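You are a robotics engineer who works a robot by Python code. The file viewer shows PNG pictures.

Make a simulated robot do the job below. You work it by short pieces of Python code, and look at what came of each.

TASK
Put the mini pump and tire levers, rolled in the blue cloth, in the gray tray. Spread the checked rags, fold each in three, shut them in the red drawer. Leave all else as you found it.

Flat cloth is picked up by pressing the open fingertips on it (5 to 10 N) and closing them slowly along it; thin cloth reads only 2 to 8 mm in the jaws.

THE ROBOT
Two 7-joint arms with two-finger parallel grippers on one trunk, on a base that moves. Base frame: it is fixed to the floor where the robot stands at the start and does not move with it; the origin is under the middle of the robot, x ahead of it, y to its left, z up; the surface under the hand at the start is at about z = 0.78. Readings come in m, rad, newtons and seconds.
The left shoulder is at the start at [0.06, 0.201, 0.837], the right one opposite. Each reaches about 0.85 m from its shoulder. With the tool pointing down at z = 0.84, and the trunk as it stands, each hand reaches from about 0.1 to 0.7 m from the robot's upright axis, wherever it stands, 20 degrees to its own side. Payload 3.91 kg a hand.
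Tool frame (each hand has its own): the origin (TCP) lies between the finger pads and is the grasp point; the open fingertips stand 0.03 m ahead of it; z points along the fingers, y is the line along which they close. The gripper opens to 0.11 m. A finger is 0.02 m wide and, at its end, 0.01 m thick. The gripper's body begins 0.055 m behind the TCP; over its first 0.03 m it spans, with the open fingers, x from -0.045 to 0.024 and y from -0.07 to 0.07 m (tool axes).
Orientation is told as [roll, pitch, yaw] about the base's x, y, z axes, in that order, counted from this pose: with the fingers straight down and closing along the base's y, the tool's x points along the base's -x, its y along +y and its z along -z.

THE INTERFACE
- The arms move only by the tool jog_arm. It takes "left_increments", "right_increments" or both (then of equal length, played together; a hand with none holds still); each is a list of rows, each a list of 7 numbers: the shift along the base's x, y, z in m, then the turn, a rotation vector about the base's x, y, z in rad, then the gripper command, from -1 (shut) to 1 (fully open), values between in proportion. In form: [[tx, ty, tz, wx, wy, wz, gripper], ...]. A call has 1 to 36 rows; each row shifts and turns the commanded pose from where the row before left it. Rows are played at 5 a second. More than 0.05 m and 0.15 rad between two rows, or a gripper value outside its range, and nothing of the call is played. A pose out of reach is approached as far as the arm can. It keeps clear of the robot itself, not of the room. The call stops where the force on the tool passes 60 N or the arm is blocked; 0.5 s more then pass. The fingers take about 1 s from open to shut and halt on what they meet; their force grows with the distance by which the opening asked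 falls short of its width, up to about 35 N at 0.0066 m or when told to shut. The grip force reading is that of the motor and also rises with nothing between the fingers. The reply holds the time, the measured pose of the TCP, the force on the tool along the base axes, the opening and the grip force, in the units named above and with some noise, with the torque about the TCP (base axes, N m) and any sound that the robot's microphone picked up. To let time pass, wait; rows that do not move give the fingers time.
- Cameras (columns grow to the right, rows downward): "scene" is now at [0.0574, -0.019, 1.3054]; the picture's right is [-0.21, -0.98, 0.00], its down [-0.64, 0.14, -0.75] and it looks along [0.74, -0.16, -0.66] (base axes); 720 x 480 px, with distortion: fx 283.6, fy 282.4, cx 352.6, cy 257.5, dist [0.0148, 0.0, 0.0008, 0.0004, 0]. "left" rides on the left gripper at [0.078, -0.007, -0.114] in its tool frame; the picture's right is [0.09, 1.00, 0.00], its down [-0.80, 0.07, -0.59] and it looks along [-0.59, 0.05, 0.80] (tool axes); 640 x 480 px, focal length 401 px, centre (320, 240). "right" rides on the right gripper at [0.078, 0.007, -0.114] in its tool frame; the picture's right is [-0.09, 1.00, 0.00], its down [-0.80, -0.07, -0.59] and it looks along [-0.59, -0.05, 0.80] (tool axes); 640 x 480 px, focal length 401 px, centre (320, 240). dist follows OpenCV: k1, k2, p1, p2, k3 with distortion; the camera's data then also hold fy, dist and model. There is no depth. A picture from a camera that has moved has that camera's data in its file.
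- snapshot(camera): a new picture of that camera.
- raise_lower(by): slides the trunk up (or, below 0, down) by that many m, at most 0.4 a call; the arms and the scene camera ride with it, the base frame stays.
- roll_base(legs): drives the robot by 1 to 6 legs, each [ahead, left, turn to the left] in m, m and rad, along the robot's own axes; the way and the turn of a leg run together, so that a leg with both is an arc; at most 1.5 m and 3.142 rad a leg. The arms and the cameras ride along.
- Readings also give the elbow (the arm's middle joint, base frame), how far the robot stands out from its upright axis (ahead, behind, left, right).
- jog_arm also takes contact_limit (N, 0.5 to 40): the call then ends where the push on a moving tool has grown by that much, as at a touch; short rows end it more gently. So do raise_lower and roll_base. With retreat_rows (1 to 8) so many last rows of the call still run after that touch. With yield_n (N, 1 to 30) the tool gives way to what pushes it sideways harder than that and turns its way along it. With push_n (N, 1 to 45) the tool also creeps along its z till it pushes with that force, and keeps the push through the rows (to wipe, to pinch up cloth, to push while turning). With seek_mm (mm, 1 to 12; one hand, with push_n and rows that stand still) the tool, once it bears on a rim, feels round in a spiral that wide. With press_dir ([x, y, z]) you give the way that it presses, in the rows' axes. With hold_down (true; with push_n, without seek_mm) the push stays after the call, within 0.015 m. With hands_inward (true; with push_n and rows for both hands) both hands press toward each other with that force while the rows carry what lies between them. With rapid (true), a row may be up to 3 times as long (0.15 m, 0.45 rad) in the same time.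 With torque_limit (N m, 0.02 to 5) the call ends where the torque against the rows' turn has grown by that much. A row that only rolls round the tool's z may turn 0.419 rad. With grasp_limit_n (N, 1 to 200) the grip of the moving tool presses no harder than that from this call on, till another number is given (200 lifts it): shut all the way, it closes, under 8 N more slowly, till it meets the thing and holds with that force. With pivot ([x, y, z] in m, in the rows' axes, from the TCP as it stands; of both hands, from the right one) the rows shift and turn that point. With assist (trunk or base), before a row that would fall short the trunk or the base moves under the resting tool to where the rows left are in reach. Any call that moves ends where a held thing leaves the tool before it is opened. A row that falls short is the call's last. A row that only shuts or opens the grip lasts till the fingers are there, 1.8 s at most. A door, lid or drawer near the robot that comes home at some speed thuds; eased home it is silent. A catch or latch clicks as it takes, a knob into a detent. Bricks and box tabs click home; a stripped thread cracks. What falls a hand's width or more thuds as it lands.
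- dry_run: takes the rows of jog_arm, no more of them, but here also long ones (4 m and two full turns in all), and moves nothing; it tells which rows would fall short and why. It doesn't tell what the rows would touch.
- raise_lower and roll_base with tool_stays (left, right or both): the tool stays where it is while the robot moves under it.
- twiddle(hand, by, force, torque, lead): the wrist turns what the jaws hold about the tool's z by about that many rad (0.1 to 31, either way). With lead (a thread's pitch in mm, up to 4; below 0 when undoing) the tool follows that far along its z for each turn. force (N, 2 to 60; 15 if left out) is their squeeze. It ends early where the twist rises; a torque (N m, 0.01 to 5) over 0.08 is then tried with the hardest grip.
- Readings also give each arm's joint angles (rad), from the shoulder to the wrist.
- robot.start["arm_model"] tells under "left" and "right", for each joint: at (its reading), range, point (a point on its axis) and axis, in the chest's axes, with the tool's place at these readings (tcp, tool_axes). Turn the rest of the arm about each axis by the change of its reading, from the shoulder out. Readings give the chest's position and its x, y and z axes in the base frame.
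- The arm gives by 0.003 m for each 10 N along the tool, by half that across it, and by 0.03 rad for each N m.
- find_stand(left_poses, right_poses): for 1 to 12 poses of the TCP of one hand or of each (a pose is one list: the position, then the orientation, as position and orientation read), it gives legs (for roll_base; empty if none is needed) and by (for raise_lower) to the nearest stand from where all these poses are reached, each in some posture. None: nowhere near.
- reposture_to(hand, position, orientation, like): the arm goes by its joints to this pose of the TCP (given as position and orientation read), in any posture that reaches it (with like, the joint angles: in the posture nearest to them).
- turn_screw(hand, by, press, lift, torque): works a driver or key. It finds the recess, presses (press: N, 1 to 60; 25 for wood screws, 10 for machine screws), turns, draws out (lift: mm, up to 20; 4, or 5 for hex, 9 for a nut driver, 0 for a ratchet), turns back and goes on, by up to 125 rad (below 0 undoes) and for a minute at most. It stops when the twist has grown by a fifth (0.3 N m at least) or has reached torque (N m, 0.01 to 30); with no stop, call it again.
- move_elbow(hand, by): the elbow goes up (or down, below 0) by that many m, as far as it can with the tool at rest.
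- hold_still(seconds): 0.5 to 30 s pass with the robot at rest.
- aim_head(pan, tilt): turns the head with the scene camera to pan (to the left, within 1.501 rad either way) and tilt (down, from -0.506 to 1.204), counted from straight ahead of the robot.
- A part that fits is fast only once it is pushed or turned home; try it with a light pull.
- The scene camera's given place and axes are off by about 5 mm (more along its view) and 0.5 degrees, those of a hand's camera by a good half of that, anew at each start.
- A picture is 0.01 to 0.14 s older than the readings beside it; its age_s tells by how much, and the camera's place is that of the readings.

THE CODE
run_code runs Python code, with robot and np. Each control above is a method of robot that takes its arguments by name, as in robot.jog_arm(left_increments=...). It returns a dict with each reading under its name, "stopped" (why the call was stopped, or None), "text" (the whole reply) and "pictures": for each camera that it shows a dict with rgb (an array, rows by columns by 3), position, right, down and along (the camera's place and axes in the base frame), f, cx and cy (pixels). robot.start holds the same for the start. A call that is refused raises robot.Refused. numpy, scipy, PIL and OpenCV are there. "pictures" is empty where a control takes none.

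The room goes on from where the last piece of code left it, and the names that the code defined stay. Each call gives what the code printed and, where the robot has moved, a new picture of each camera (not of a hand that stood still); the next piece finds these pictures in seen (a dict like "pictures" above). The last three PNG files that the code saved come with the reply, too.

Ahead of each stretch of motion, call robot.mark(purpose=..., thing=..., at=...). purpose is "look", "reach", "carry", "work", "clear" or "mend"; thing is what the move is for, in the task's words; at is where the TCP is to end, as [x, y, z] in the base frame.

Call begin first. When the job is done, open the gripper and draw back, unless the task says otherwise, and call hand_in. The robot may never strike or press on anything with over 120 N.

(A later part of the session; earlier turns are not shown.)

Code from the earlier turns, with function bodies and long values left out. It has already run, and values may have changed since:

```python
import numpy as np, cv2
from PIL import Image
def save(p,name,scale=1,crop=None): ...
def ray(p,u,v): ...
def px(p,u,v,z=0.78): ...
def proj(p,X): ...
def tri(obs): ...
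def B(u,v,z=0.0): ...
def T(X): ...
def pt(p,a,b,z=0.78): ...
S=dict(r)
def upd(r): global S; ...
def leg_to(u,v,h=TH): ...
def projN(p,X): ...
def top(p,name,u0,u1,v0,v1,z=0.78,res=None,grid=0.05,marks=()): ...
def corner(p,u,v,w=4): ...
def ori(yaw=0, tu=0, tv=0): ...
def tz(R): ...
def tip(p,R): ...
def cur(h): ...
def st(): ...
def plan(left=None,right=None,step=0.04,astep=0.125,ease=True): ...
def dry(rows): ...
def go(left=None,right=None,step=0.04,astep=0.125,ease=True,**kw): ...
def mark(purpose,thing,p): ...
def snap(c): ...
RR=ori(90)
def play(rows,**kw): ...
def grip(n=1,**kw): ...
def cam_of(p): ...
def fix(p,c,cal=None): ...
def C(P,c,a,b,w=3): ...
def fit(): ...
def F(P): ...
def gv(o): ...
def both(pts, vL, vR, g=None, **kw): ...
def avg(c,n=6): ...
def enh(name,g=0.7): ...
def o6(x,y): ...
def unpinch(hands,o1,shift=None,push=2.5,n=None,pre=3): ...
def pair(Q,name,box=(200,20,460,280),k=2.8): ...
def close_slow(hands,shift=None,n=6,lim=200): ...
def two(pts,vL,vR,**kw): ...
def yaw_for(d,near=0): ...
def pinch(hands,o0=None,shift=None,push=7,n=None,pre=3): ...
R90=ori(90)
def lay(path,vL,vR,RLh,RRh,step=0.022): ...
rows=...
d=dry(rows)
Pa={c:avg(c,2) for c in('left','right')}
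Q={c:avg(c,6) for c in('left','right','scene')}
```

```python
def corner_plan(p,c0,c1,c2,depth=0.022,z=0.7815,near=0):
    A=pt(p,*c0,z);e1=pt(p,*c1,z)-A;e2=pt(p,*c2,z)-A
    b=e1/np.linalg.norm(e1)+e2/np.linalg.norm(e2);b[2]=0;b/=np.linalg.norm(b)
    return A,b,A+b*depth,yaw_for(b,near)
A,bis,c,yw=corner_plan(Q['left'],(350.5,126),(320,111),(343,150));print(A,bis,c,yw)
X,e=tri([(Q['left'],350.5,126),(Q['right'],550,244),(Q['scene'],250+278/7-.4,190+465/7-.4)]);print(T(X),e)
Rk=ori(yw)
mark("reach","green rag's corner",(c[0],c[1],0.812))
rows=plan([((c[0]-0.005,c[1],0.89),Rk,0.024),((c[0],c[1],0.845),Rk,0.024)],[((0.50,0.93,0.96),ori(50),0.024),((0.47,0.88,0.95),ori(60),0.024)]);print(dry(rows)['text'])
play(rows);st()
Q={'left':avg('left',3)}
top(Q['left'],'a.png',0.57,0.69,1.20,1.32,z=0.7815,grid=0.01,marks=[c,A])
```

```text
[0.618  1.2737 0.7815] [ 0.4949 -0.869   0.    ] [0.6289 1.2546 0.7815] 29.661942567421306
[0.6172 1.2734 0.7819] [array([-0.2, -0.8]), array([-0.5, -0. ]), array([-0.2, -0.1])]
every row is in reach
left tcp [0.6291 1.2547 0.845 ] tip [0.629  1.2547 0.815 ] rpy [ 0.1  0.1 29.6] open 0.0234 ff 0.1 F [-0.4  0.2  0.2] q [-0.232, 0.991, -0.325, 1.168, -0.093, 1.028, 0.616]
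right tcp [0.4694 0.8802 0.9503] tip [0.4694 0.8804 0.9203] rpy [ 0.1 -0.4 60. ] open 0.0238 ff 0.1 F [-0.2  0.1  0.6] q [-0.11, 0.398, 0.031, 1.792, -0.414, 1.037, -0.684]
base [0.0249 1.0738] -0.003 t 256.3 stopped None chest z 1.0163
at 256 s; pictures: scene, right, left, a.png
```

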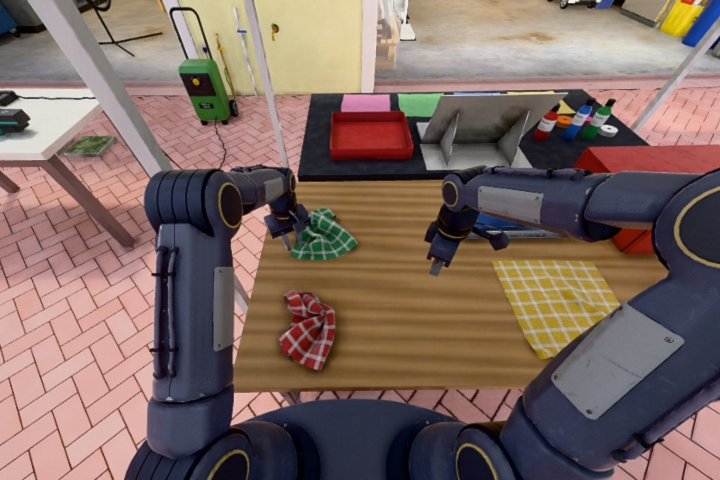

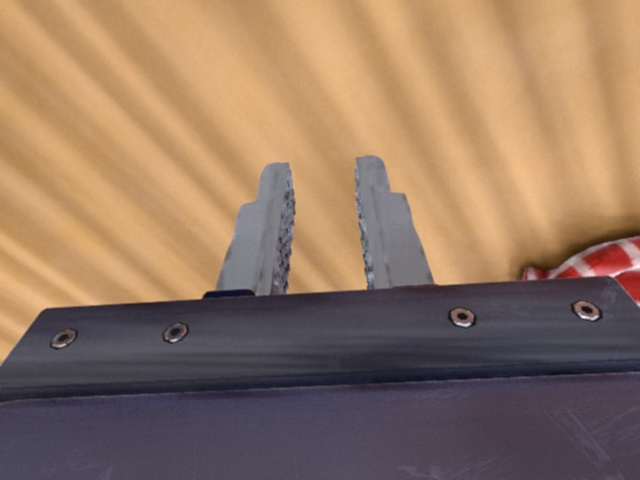

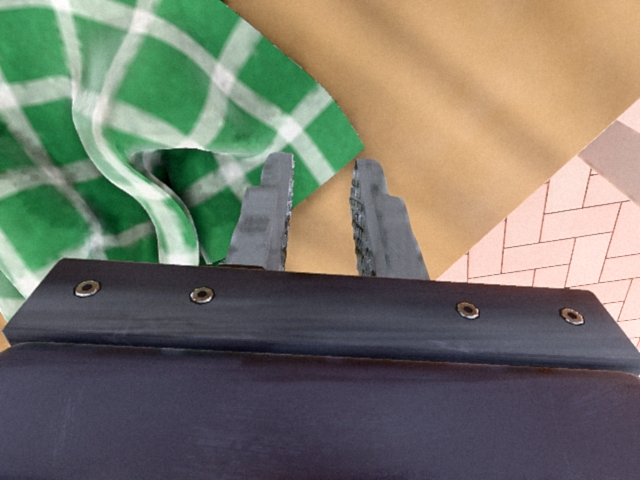

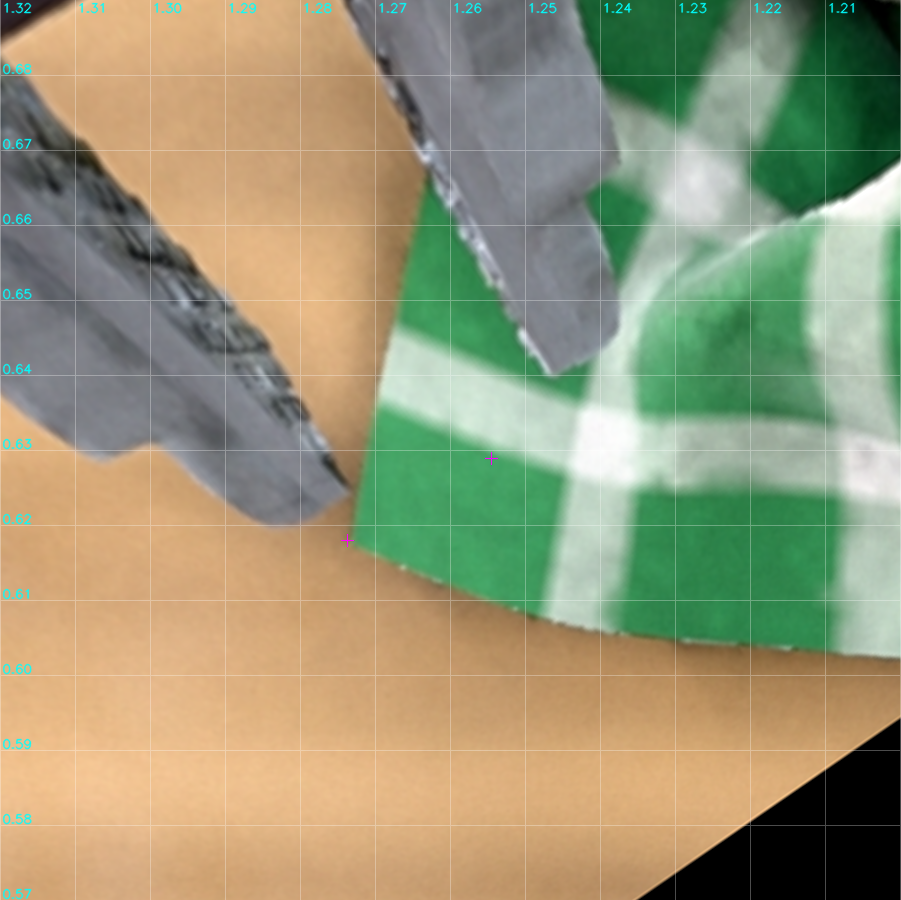

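```python
go([((c[0],c[1]-0.0005,0.8128),Rk,0.024)],step=0.018)
mark("work","green rag, lifted by its corner",(0.50,1.03,1.20))
pinch(['left']);st()
Pa=avg('left',2);save(Pa,'a.png',2,(160,20,480,280))
if S['left_opening']>0.0008:
    rows=plan([((0.63,1.24,0.90),Rk),((0.61,1.17,1.09),ori(15)),((0.50,1.03,1.20),ori(0))],[None,None,((0.47,0.80,0.95),ori(60),0.024)],step=0.035)
    d=dry(rows);print(d['text'])
    play(rows);st()
    robot.hold_still(seconds=0.8)
    Q={c_:avg(c_,3) for c_ in('left','right','scene')};save(Q['scene'],'b.png',4,(250,100,490,330))
```

```text
left tcp [0.6296 1.2538 0.8116] tip [0.6299 1.2539 0.7816] rpy [-0.2 -0.5 29.5] open 0.0 ff 25.9 F [ 0.3 -0.6  7.2] q [-0.211, 1.044, -0.321, 1.182, -0.091, 0.946, 0.614]
right tcp [0.4696 0.8798 0.9499] tip [0.4696 0.88   0.9199] rpy [ 0.2 -0.3 59.9] open 0.0238 ff 0.1 F [-0.3 -0.2  0.4] q [-0.11, 0.401, 0.031, 1.789, -0.414, 1.038, -0.682]
base [0.0249 1.0738] -0.003 t 261.9 stopped None chest z 1.0164
at 262 s; pictures: scene, left, a.png
```

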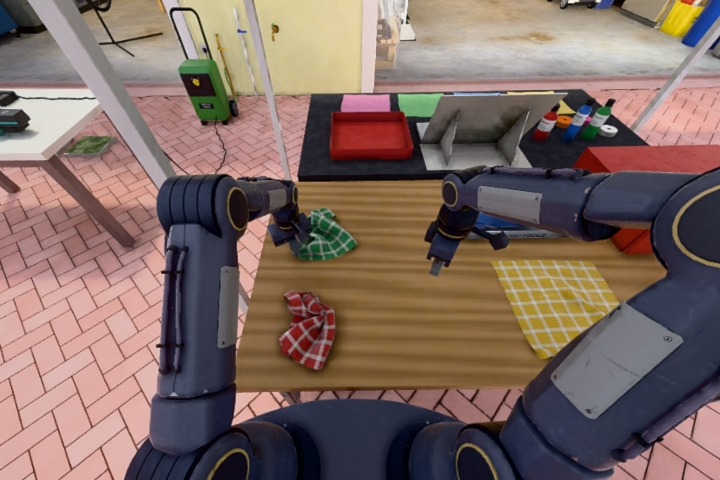

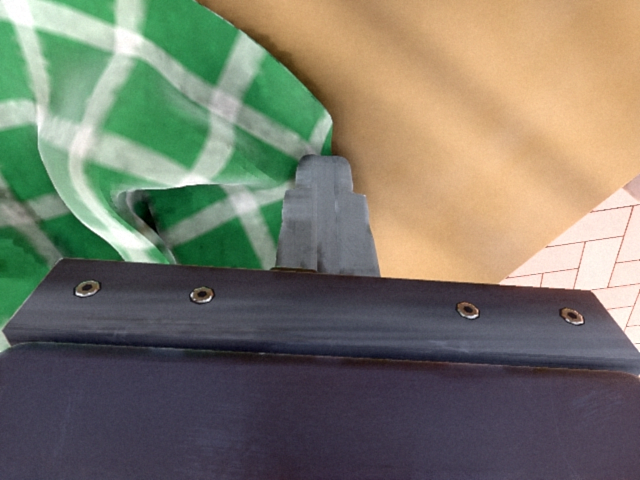

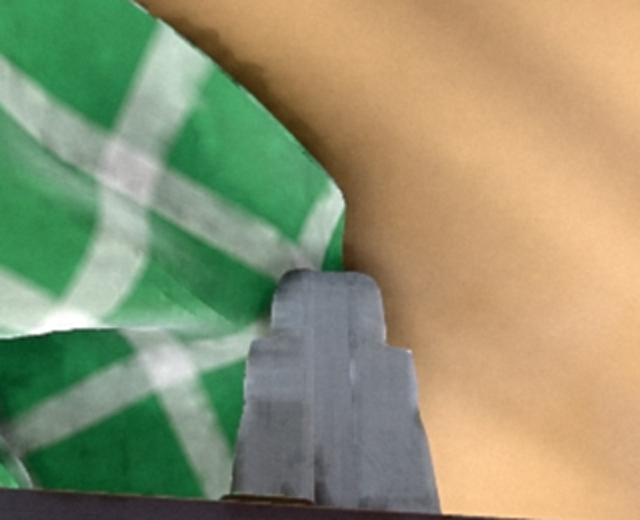

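```python
mark("mend","green rag's corner",(c[0],c[1],0.845))
go([((c[0],c[1],0.845),Rk,0.0)],step=0.015);st()
Q={'left':avg('left',3)}
top(Q['left'],'a.png',0.57,0.69,1.20,1.32,z=0.7815,grid=0.01,marks=[c,A])
```

```text
>> stopped in row 3 (left hand): the held thing left the tool; the commanded pose is now the measured one
left tcp [0.6285 1.2545 0.8313] tip [0.6285 1.2545 0.8013] rpy [ 0.   0.  29.5] open 0.0 ff 24.8 F [-0.2  0.1 -0.1] q [-0.223, 1.011, -0.325, 1.178, -0.093, 0.995, 0.614]
right tcp [0.4696 0.88   0.9501] tip [0.4696 0.8801 0.9201] rpy [ 0.2 -0.2 59.9] open 0.0238 ff 0.0 F [-0.2 -0.3  0.3] q [-0.11, 0.401, 0.031, 1.791, -0.414, 1.038, -0.682]
base [0.0248 1.0738] -0.003 t 262.7 stopped stopped in row 3 (left hand): the held thing left the tool; the commanded pose is now the measured one chest z 1.0163
at 263 s; pictures: scene, left, a.png
```

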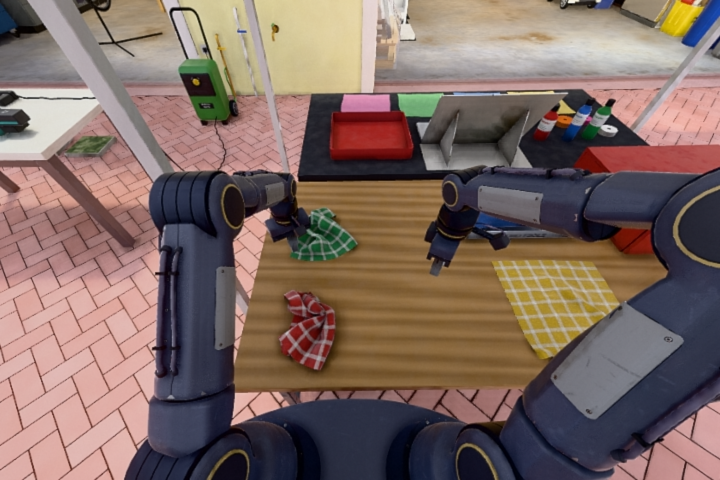

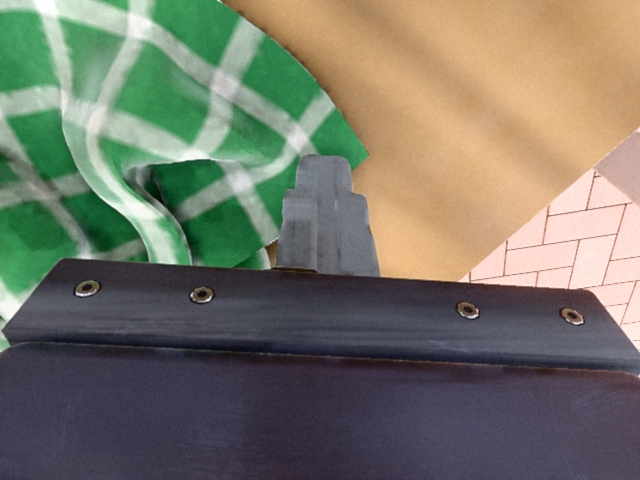

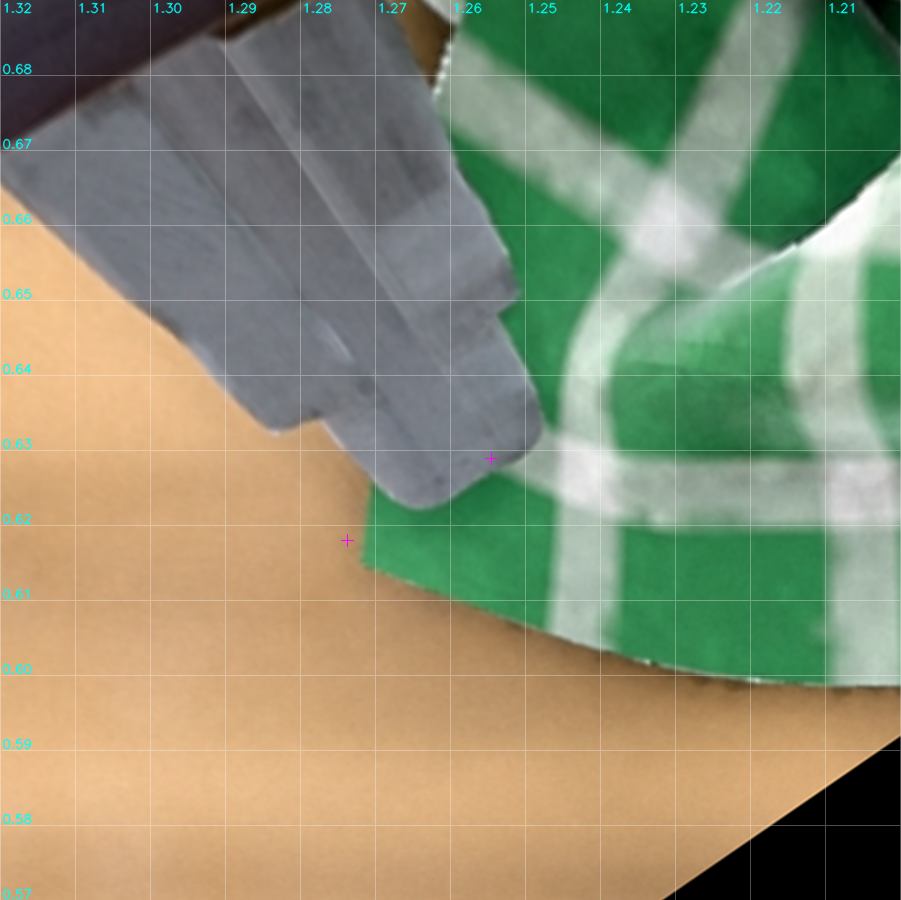

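```python
Rk=ori(81);c=np.array([0.644,1.254])
go([((0.636,1.254,0.845),ori(55),0.03),((c[0],c[1],0.835),Rk,0.038),((c[0],c[1],0.8128),Rk,0.038)],step=0.016)
Pa=avg('left',2)
mark("work","green rag, lifted by its corner",(0.50,1.03,1.20))
pinch(['left'],n=10,push=6);st()
pair({'left':Pa,'right':avg('left',2)},'a.png')
if S['left_opening']>0.0008:
    rows=plan([((0.64,1.24,0.90),Rk),((0.61,1.17,1.09),Rk),((0.50,1.03,1.20),ori(90))],[None,None,((0.47,0.80,0.95),ori(60),0.024)],step=0.035)
    d=dry(rows);print(d['text'])
    play(rows);st()
    robot.hold_still(seconds=0.8)
    Q={c_:avg(c_,3) for c_ in('left','right','scene')};save(Q['scene'],'b.png',4,(250,100,490,330))
```

```text
left tcp [0.6443 1.2535 0.8118] tip [0.6445 1.2535 0.7818] rpy [-0.4 -0.1 81.1] open 0.0014 ff 34.7 F [0.8 0.4 5.5] q [-0.284, 1.115, -0.504, 1.094, 0.117, 0.997, 1.4]
right tcp [0.4697 0.8799 0.9499] tip [0.4696 0.88   0.9199] rpy [ 0.2 -0.2 59.9] open 0.0238 ff 0.1 F [-0.3  0.   0.4] q [-0.11, 0.401, 0.031, 1.789, -0.414, 1.038, -0.682]
base [0.0249 1.0738] -0.003 t 271.4 stopped None chest z 1.0163
every row is in reach
  >> stopped in row 3 (left hand): the held thing left the tool; the commanded pose is now the measured one
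left tcp [0.6418 1.2475 0.8604] tip [0.6418 1.2476 0.8304] rpy [ 0.1 -0.1 81.1] open 0.0 ff 27.3 F [-0.3  0.2  0.1] q [-0.33, 1.042, -0.518, 1.084, 0.101, 1.098, 1.419]
right tcp [0.4694 0.8798 0.9501] tip [0.4694 0.88   0.9201] rpy [ 0.2 -0.3 59.9] open 0.0238 ff 0.0 F [-0.2  0.   0.1] q [-0.11, 0.401, 0.031, 1.791, -0.414, 1.038, -0.682]
base [0.0248 1.0738] -0.003 t 272.2 stopped stopped in row 3 (left hand): the held thing left the tool; the commanded pose is now the measured one chest z 1.0163
at 273 s; pictures: scene, left, a.png, b.png
```

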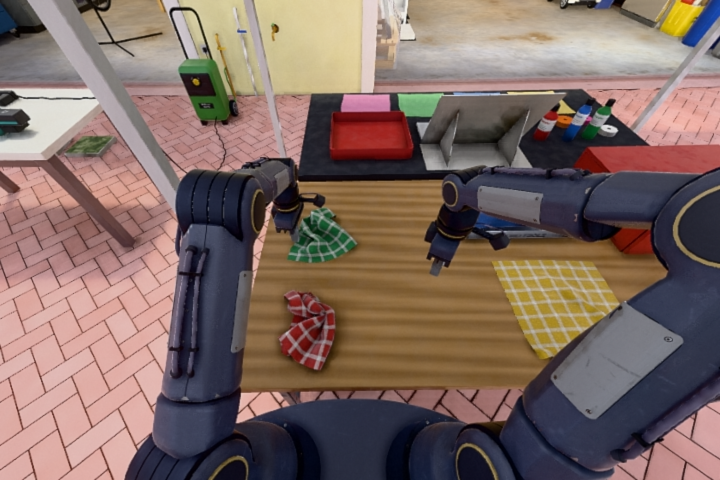

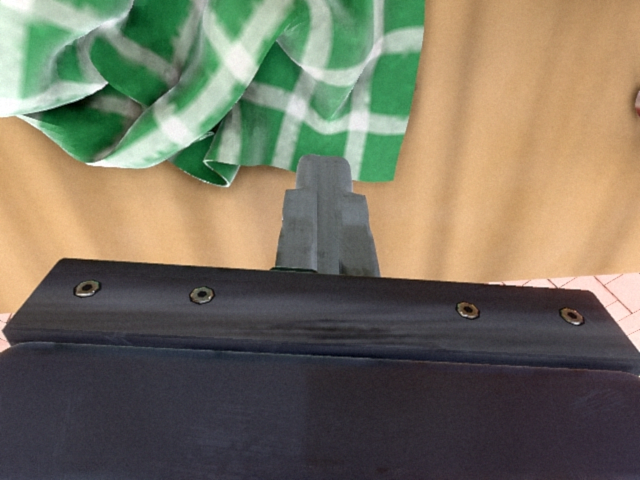

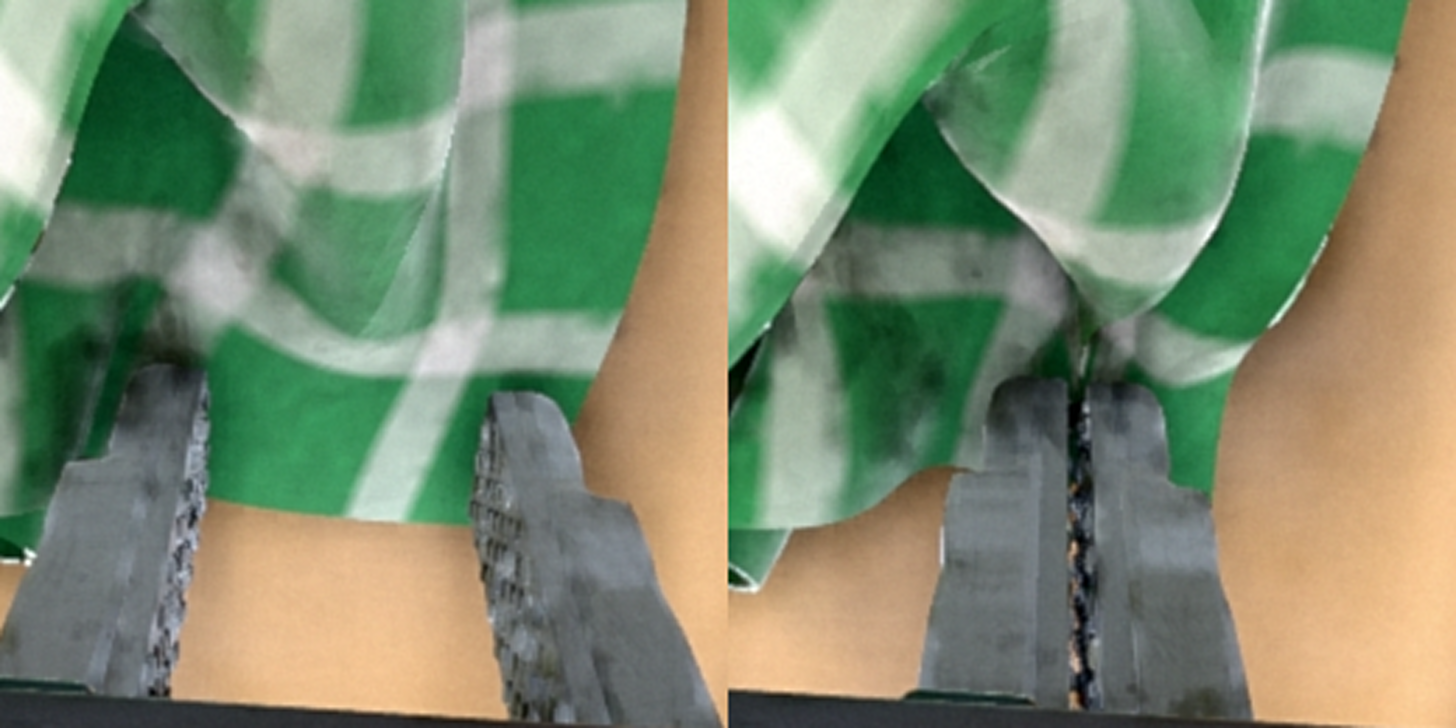

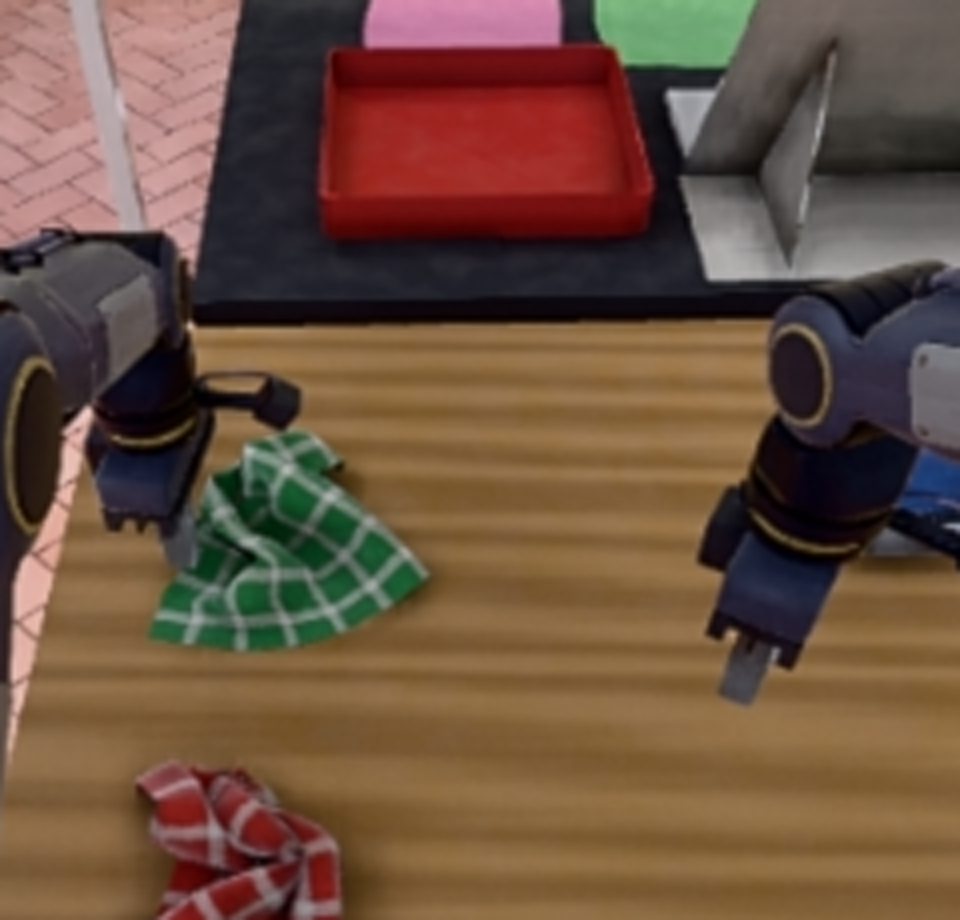

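```python
Q={'left':avg('left',3)}
A=pt(Q['left'],393.5,181,0.7815);p1=pt(Q['left'],414,90,0.7815);p2=pt(Q['left'],290,168,0.7815);print(A,p1,p2)
e1=(p1-A)/np.linalg.norm(p1-A);e2=(p2-A)/np.linalg.norm(p2-A)
c=A+e1*0.036+e2*0.012;yw=yaw_for(e1,0);print(c,yw);Rk=ori(yw)
mark("mend","green rag's corner",(c[0],c[1],0.812))
go([((c[0]+0.004,c[1],0.85),ori(yw+20),0.04),((c[0],c[1],0.835),Rk,0.042),((c[0],c[1],0.8128),Rk,0.042)],step=0.016,astep=0.14)
Pa=avg('left',2)
pinch(['left'],n=12,push=10,pre=5);st()
pair({'left':Pa,'right':avg('left',2)},'a.png')
```

```text
[0.6031 1.2779 0.7815] [0.5954 1.2296 0.7815] [0.6588 1.2662 0.7815]
[0.6092 1.2399 0.7815] -9.029862889791502
left tcp [0.6104 1.2388 0.8116] tip [0.6105 1.2386 0.7816] rpy [-0.3 -0.2 -9. ] open 0.0024 ff 34.7 F [-0.6 -2.  11.5] q [-0.168, 0.995, -0.178, 1.271, -0.246, 0.918, 0.068]
right tcp [0.4696 0.8797 0.9499] tip [0.4696 0.8799 0.9199] rpy [ 0.2 -0.3 59.9] open 0.0238 ff 0.0 F [-0.1  0.2  0.2] q [-0.11, 0.403, 0.031, 1.789, -0.414, 1.038, -0.682]
base [0.0249 1.0738] -0.003 t 282.8 stopped None chest z 1.0164
at 283 s; pictures: scene, left, a.png
```

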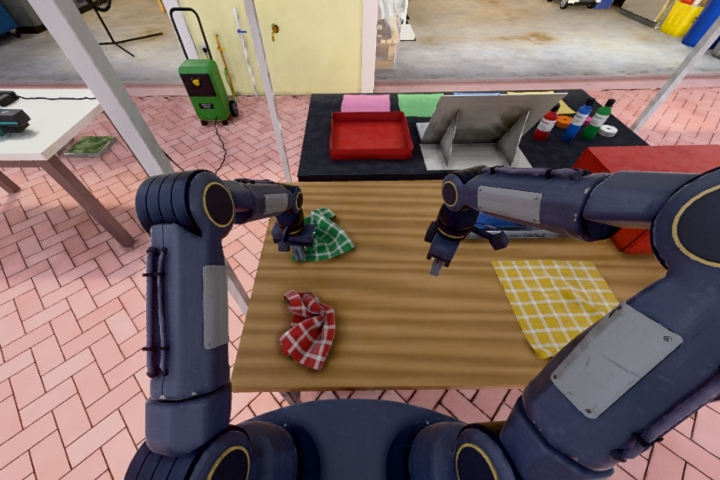

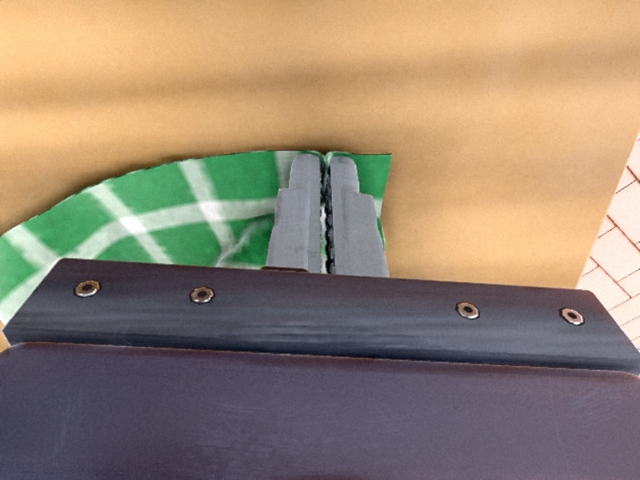

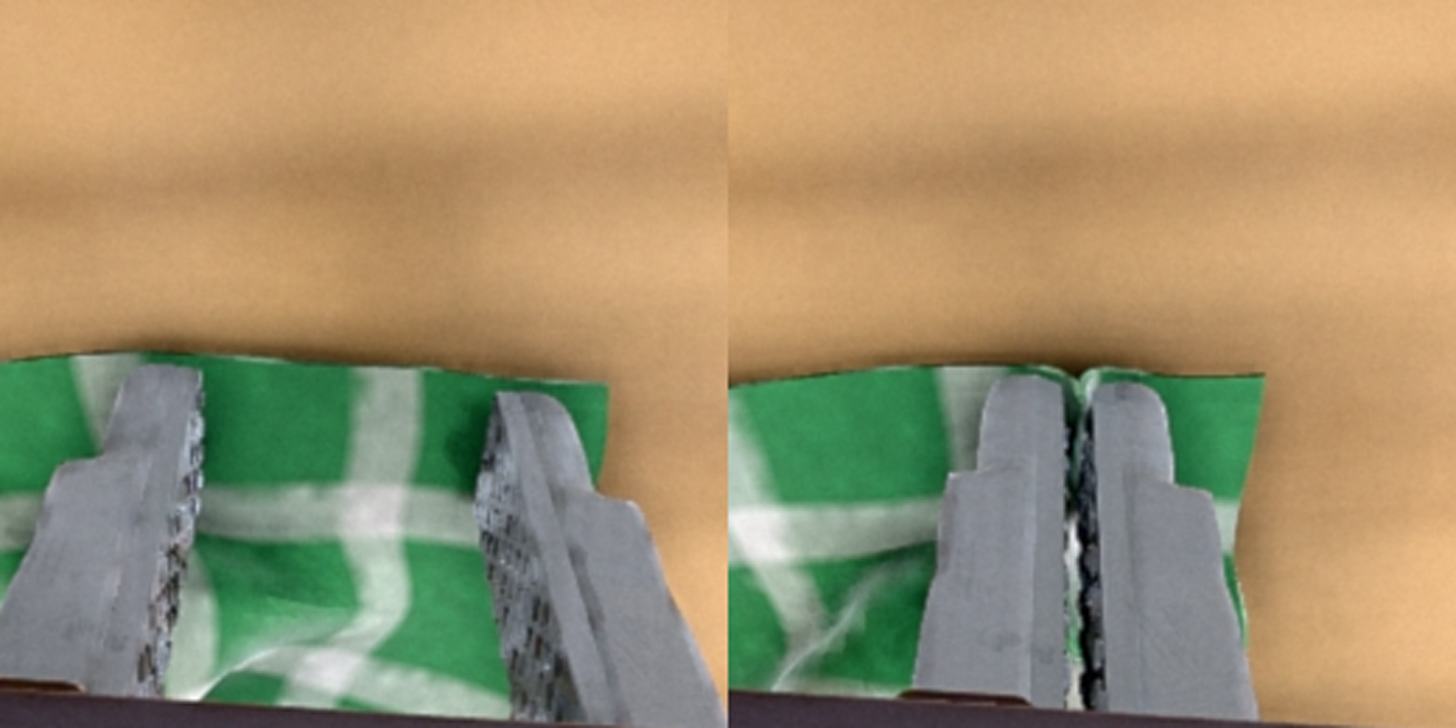

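```python
mark("work","green rag, lifted by its corner",(0.50,1.03,1.20))
rows=plan([((0.61,1.235,0.86),Rk),((0.60,1.17,1.09),Rk),((0.50,1.03,1.20),ori(0))],[None,None,((0.47,0.80,0.95),ori(60),0.024)],step=[0.02,0.035,0.035])
d=dry(rows);print(d['text'])
play(rows);st()
if not S['stopped']:
    robot.hold_still(seconds=0.8)
Q={c_:avg(c_,3) for c_ in('left','right','scene')};save(Q['scene'],'b.png',4,(250,100,490,330))
```

```text
every row is in reach
left tcp [0.499  1.0316 1.194 ] tip [0.4988 1.0316 1.164 ] rpy [ 0.   0.3 -0.3] open 0.0024 ff 35.2 F [-0.4 -0.  -0.4] q [-0.771, 0.785, -0.141, 0.67, -0.183, 1.906, 0.618]
right tcp [0.4698 0.8    0.95  ] tip [0.4697 0.8    0.92  ] rpy [ 0.1  0.1 59.9] open 0.0238 ff 0.1 F [-0.3  0.3  0.2] q [0.045, 0.353, -0.014, 1.759, -0.403, 1.045, -0.901]
base [0.0248 1.0738] -0.003 t 287.3 stopped None chest z 1.0163
at 290 s; pictures: scene, right, left, b.png
```

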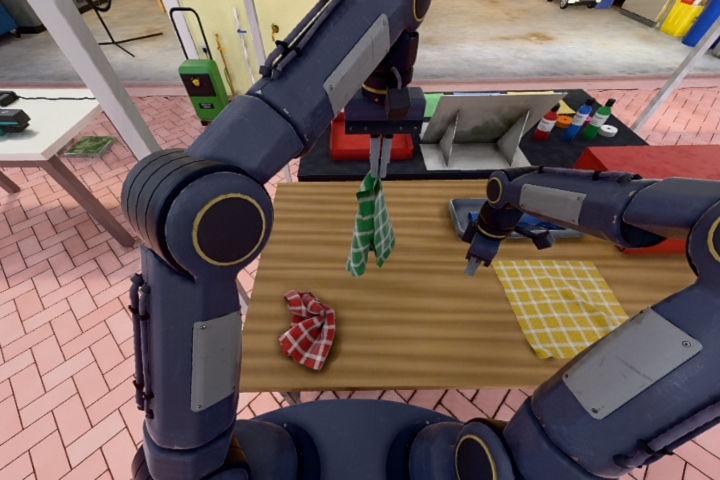

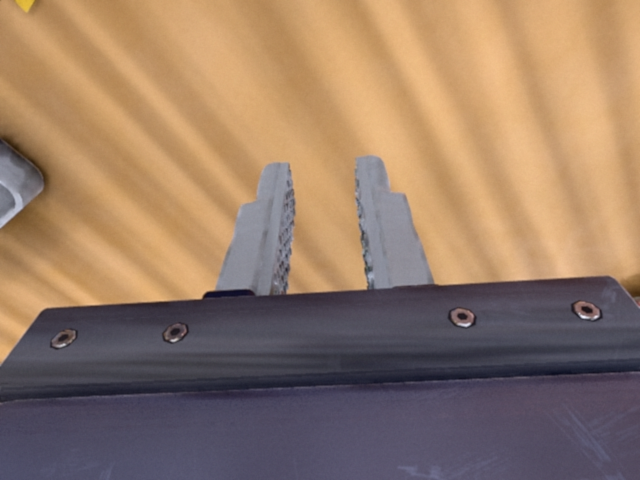

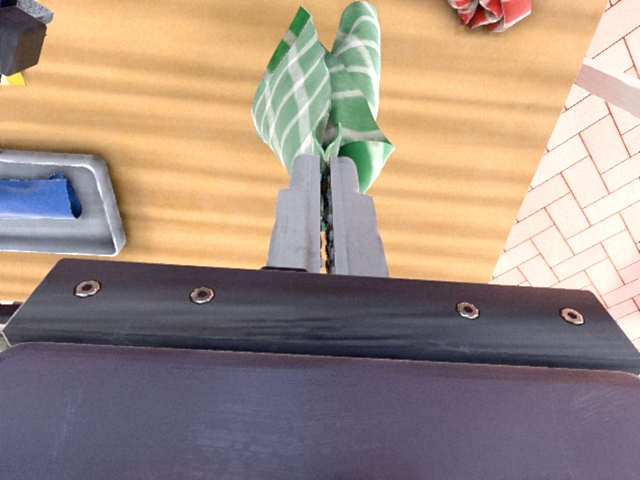

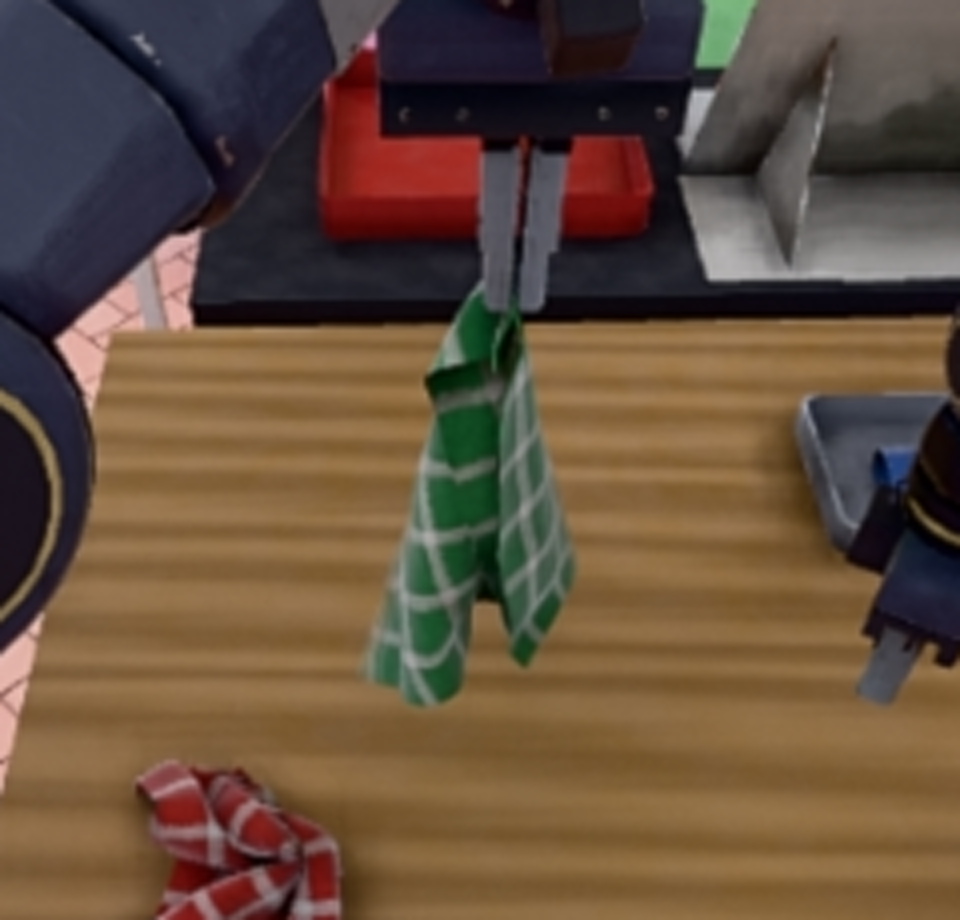

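```python
Q={c_:avg(c_,4) for c_ in('left','scene')}
save(Q['scene'],'a.png',10,(340,215,410,285));save(Q['left'],'b.png',6,(240,0,400,150))
for nm,(a,b) in dict(B=((301,6),(380.5,265.5)),).items():
    X,e=tri([(Q['left'],*a),(Q['scene'],*b)]);print(nm,T(X),e)
```

```text
B [0.4624 1.0137 0.9406] [array([-0.5, -0.1]), array([-0.2, -0. ])]
at 292 s; pictures: a.png, b.png
```

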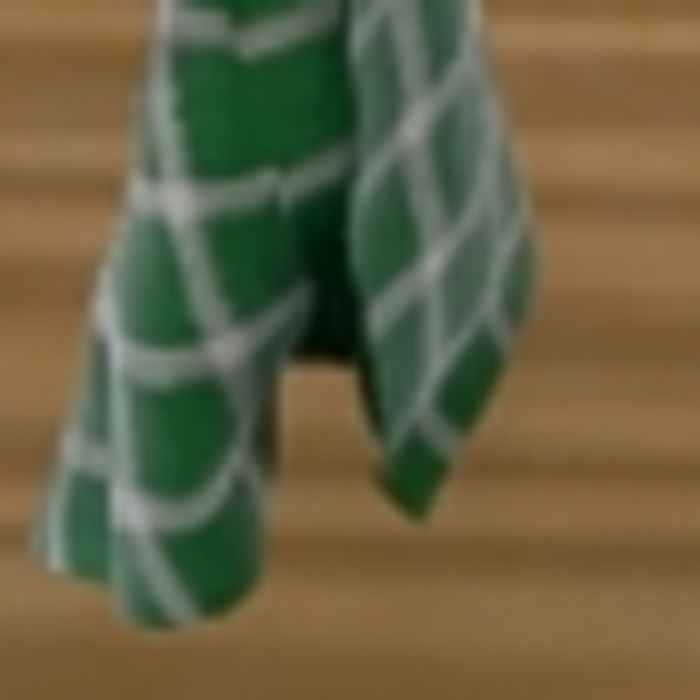

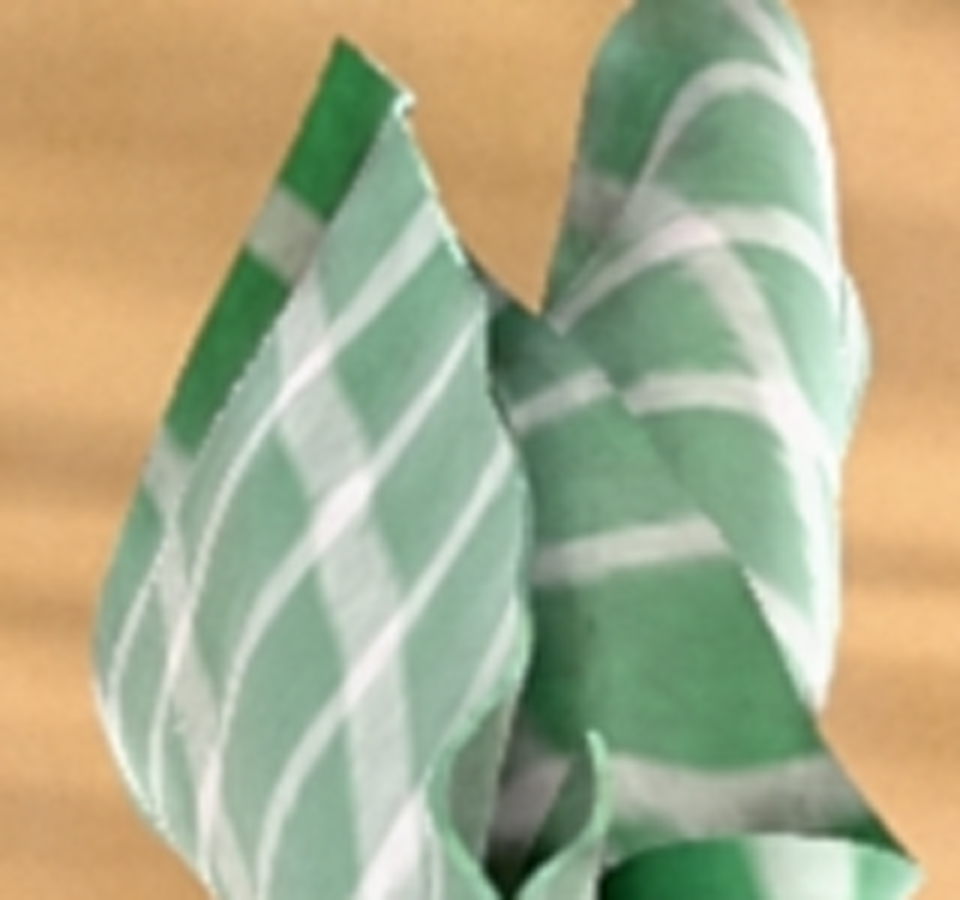

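```python
pts={}
for nm,(a,b) in dict(B=((296.5,6),(381.8,266.6)),bc1=((283.7,35.3),(384.8,259.8)),bc2=((265.3,75.3),(390,248.6)),ab1=((312.5,35.3),(376.6,247.6)),x=((288.5,63),(383,240.5))).items():
    X,e=tri([(Q['left'],*a),(Q['scene'],*b)]);pts[nm]=T(X);print(nm,T(X),e)
Pn=np.array(list(pts.values()));w,v_=np.linalg.eigh(np.cov(Pn.T));print(v_[:,0],np.sqrt(w))
```

```text
B [0.4634 1.01   0.9348] [array([-0.3, -0.1]), array([-0.1, -0. ])]
bc1 [0.4867 1.0005 0.9303] [array([0.3, 0.1]), array([0.1, 0. ])]
bc2 [0.5206 0.9851 0.9314] [array([0.5, 0.1]), array([0.2, 0. ])]
ab1 [0.4746 1.0248 0.9906] [array([-0.1, -0. ]), array([-0.,  0.])]
x [0.4948 1.0089 0.991 ] [array([0.7, 0.2]), array([0.3, 0. ])]
[ 0.4121  0.8803 -0.235 ] [0.0023 0.0225 0.0347]
at 292 s; pictures: none, as the robot has not moved
```

```python
def ori_dir(az,tilt):
    d=np.array([np.cos(np.radians(az)),np.sin(np.radians(az))]);return ori(az,-tilt*d[0],-tilt*d[1])
Rg=ori_dir(60,68);print(tz(Rg))
Bp=np.array([0.516,0.993,0.95])
pre=tip(Bp-0.08*tz(Rg),Rg);print(pre)
rows=plan([((0.499,1.0316,1.194),ori(83))],[(pre,Rg,0.05)],step=0.03,astep=0.11)
d=dry(rows);print(len(rows['left']),d['text'])
if 'every row' in d['text']:
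    mark("reach","green rag's second corner",pre)
    play(rows);robot.hold_still(seconds=0.8);st()
    Q={c_:avg(c_,3) for c_ in('left','right','scene')};save(Q['scene'],'b.png',5,(300,140,500,330))
```

```text
[ 0.4636  0.803  -0.3746]
[0.465  0.9047 0.9912]
15 every row is in reach
left tcp [0.4988 1.0316 1.1942] tip [0.4987 1.0317 1.1642] rpy [ 0.3 -0.3 83.1] open 0.0024 ff 34.8 F [-0.1  0.3 -0.2] q [-0.857, 0.806, -0.394, 0.665, -0.019, 1.904, 1.998]
right tcp [0.4662 0.9051 0.9906] tip [0.4803 0.9291 0.9794] rpy [ -0.5 -68.1  60.2] open 0.05 ff 0.1 F [-0.7  0.2  0.5] q [0.681, 0.297, 0.365, 2.121, 1.154, 0.827, -2.368]
base [0.0249 1.0738] -0.003 t 296.5 stopped None chest z 1.0163
at 298 s; pictures: scene, right, left, b.png
```

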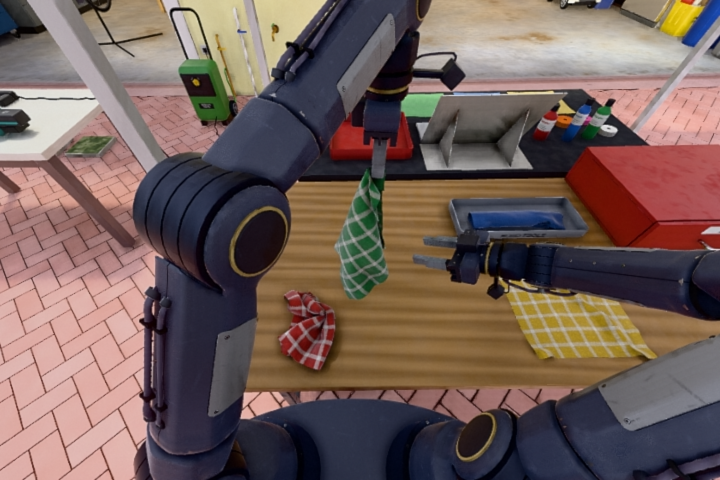

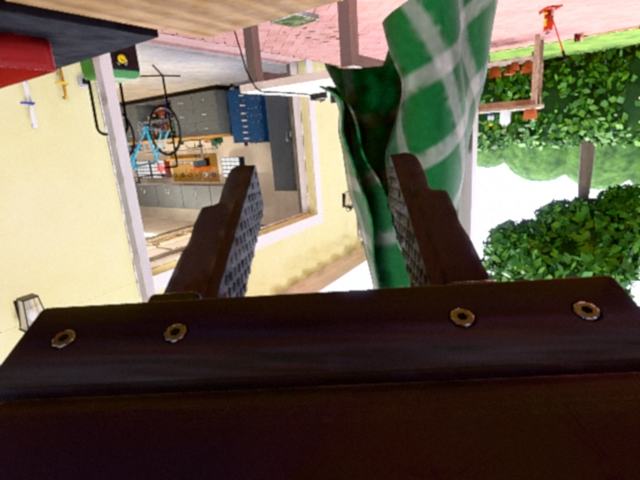

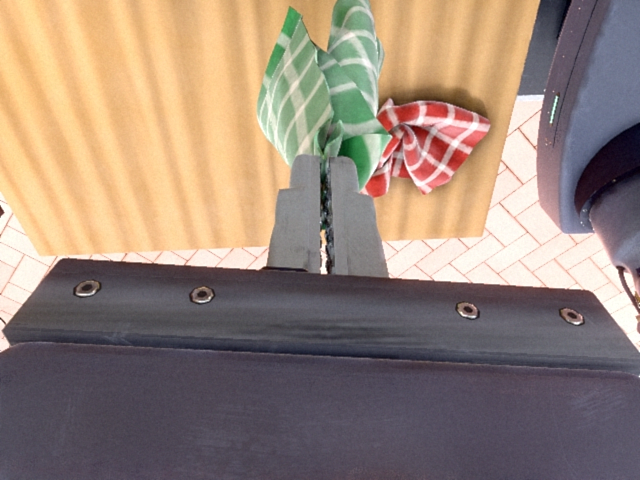

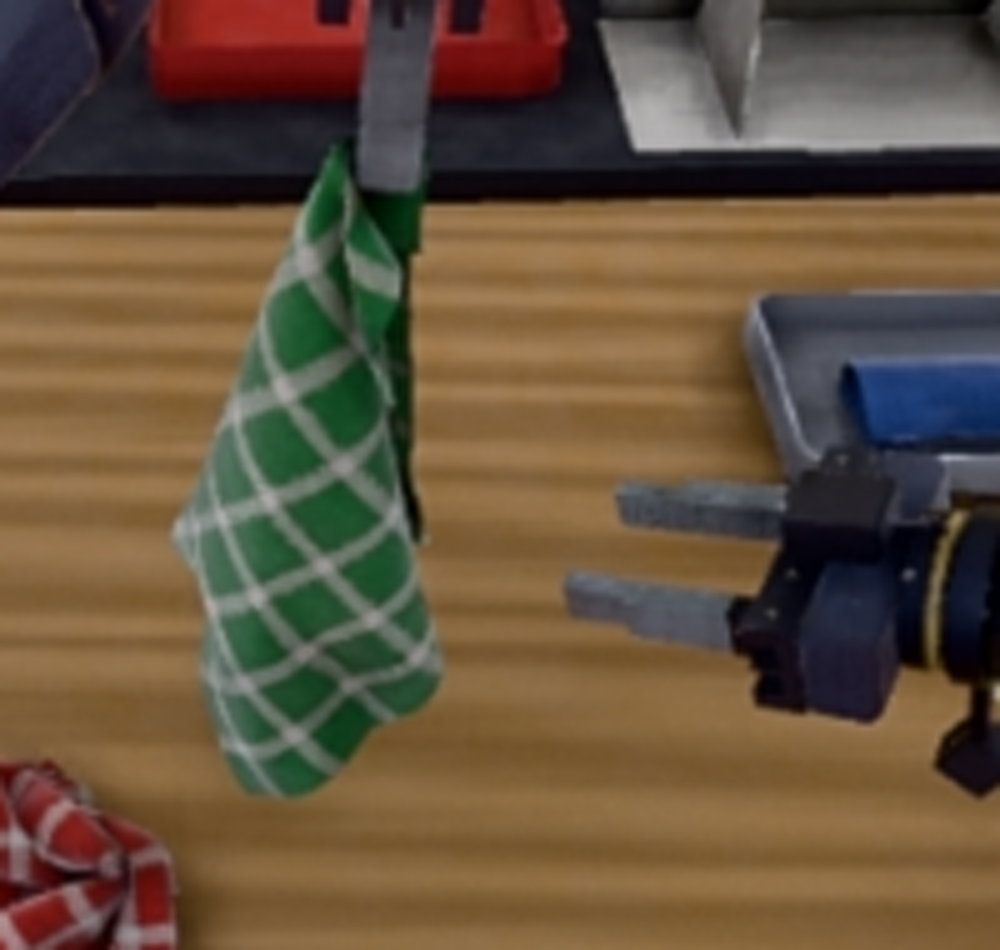

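```python
im=Q['right']['rgb'][0:300,280:520][::-1,::-1].astype(float)/255
Image.fromarray(cv2.resize((im**0.55*255).astype(np.uint8),None,fx=3.5,fy=3.5,interpolation=cv2.INTER_CUBIC)).save('a.png')
save(Q['left'],'b.png',6,(240,0,400,150))
for cand in((322,87),(326,65),(334,88)):
    X,e=tri([(Q['left'],290.5,6),(Q['right'],*cand)]);print(cand,T(X),e,proj(Q['scene'],X))
```

```text
(322, 87) [0.5187 0.9975 0.9341] [array([1.3, 0.9]), array([-2.2,  0.1])] [385.2404 248.5115]
(326, 65) [0.5181 0.9996 0.9225] [array([2.9, 1.8]), array([-5. ,  0.4])] [384.0003 251.6849]
(334, 88) [0.5157 0.999  0.9352] [array([5.1, 3. ]), array([-8.2,  0.7])] [384.7498 249.1707]
at 298 s; pictures: a.png, b.png
```

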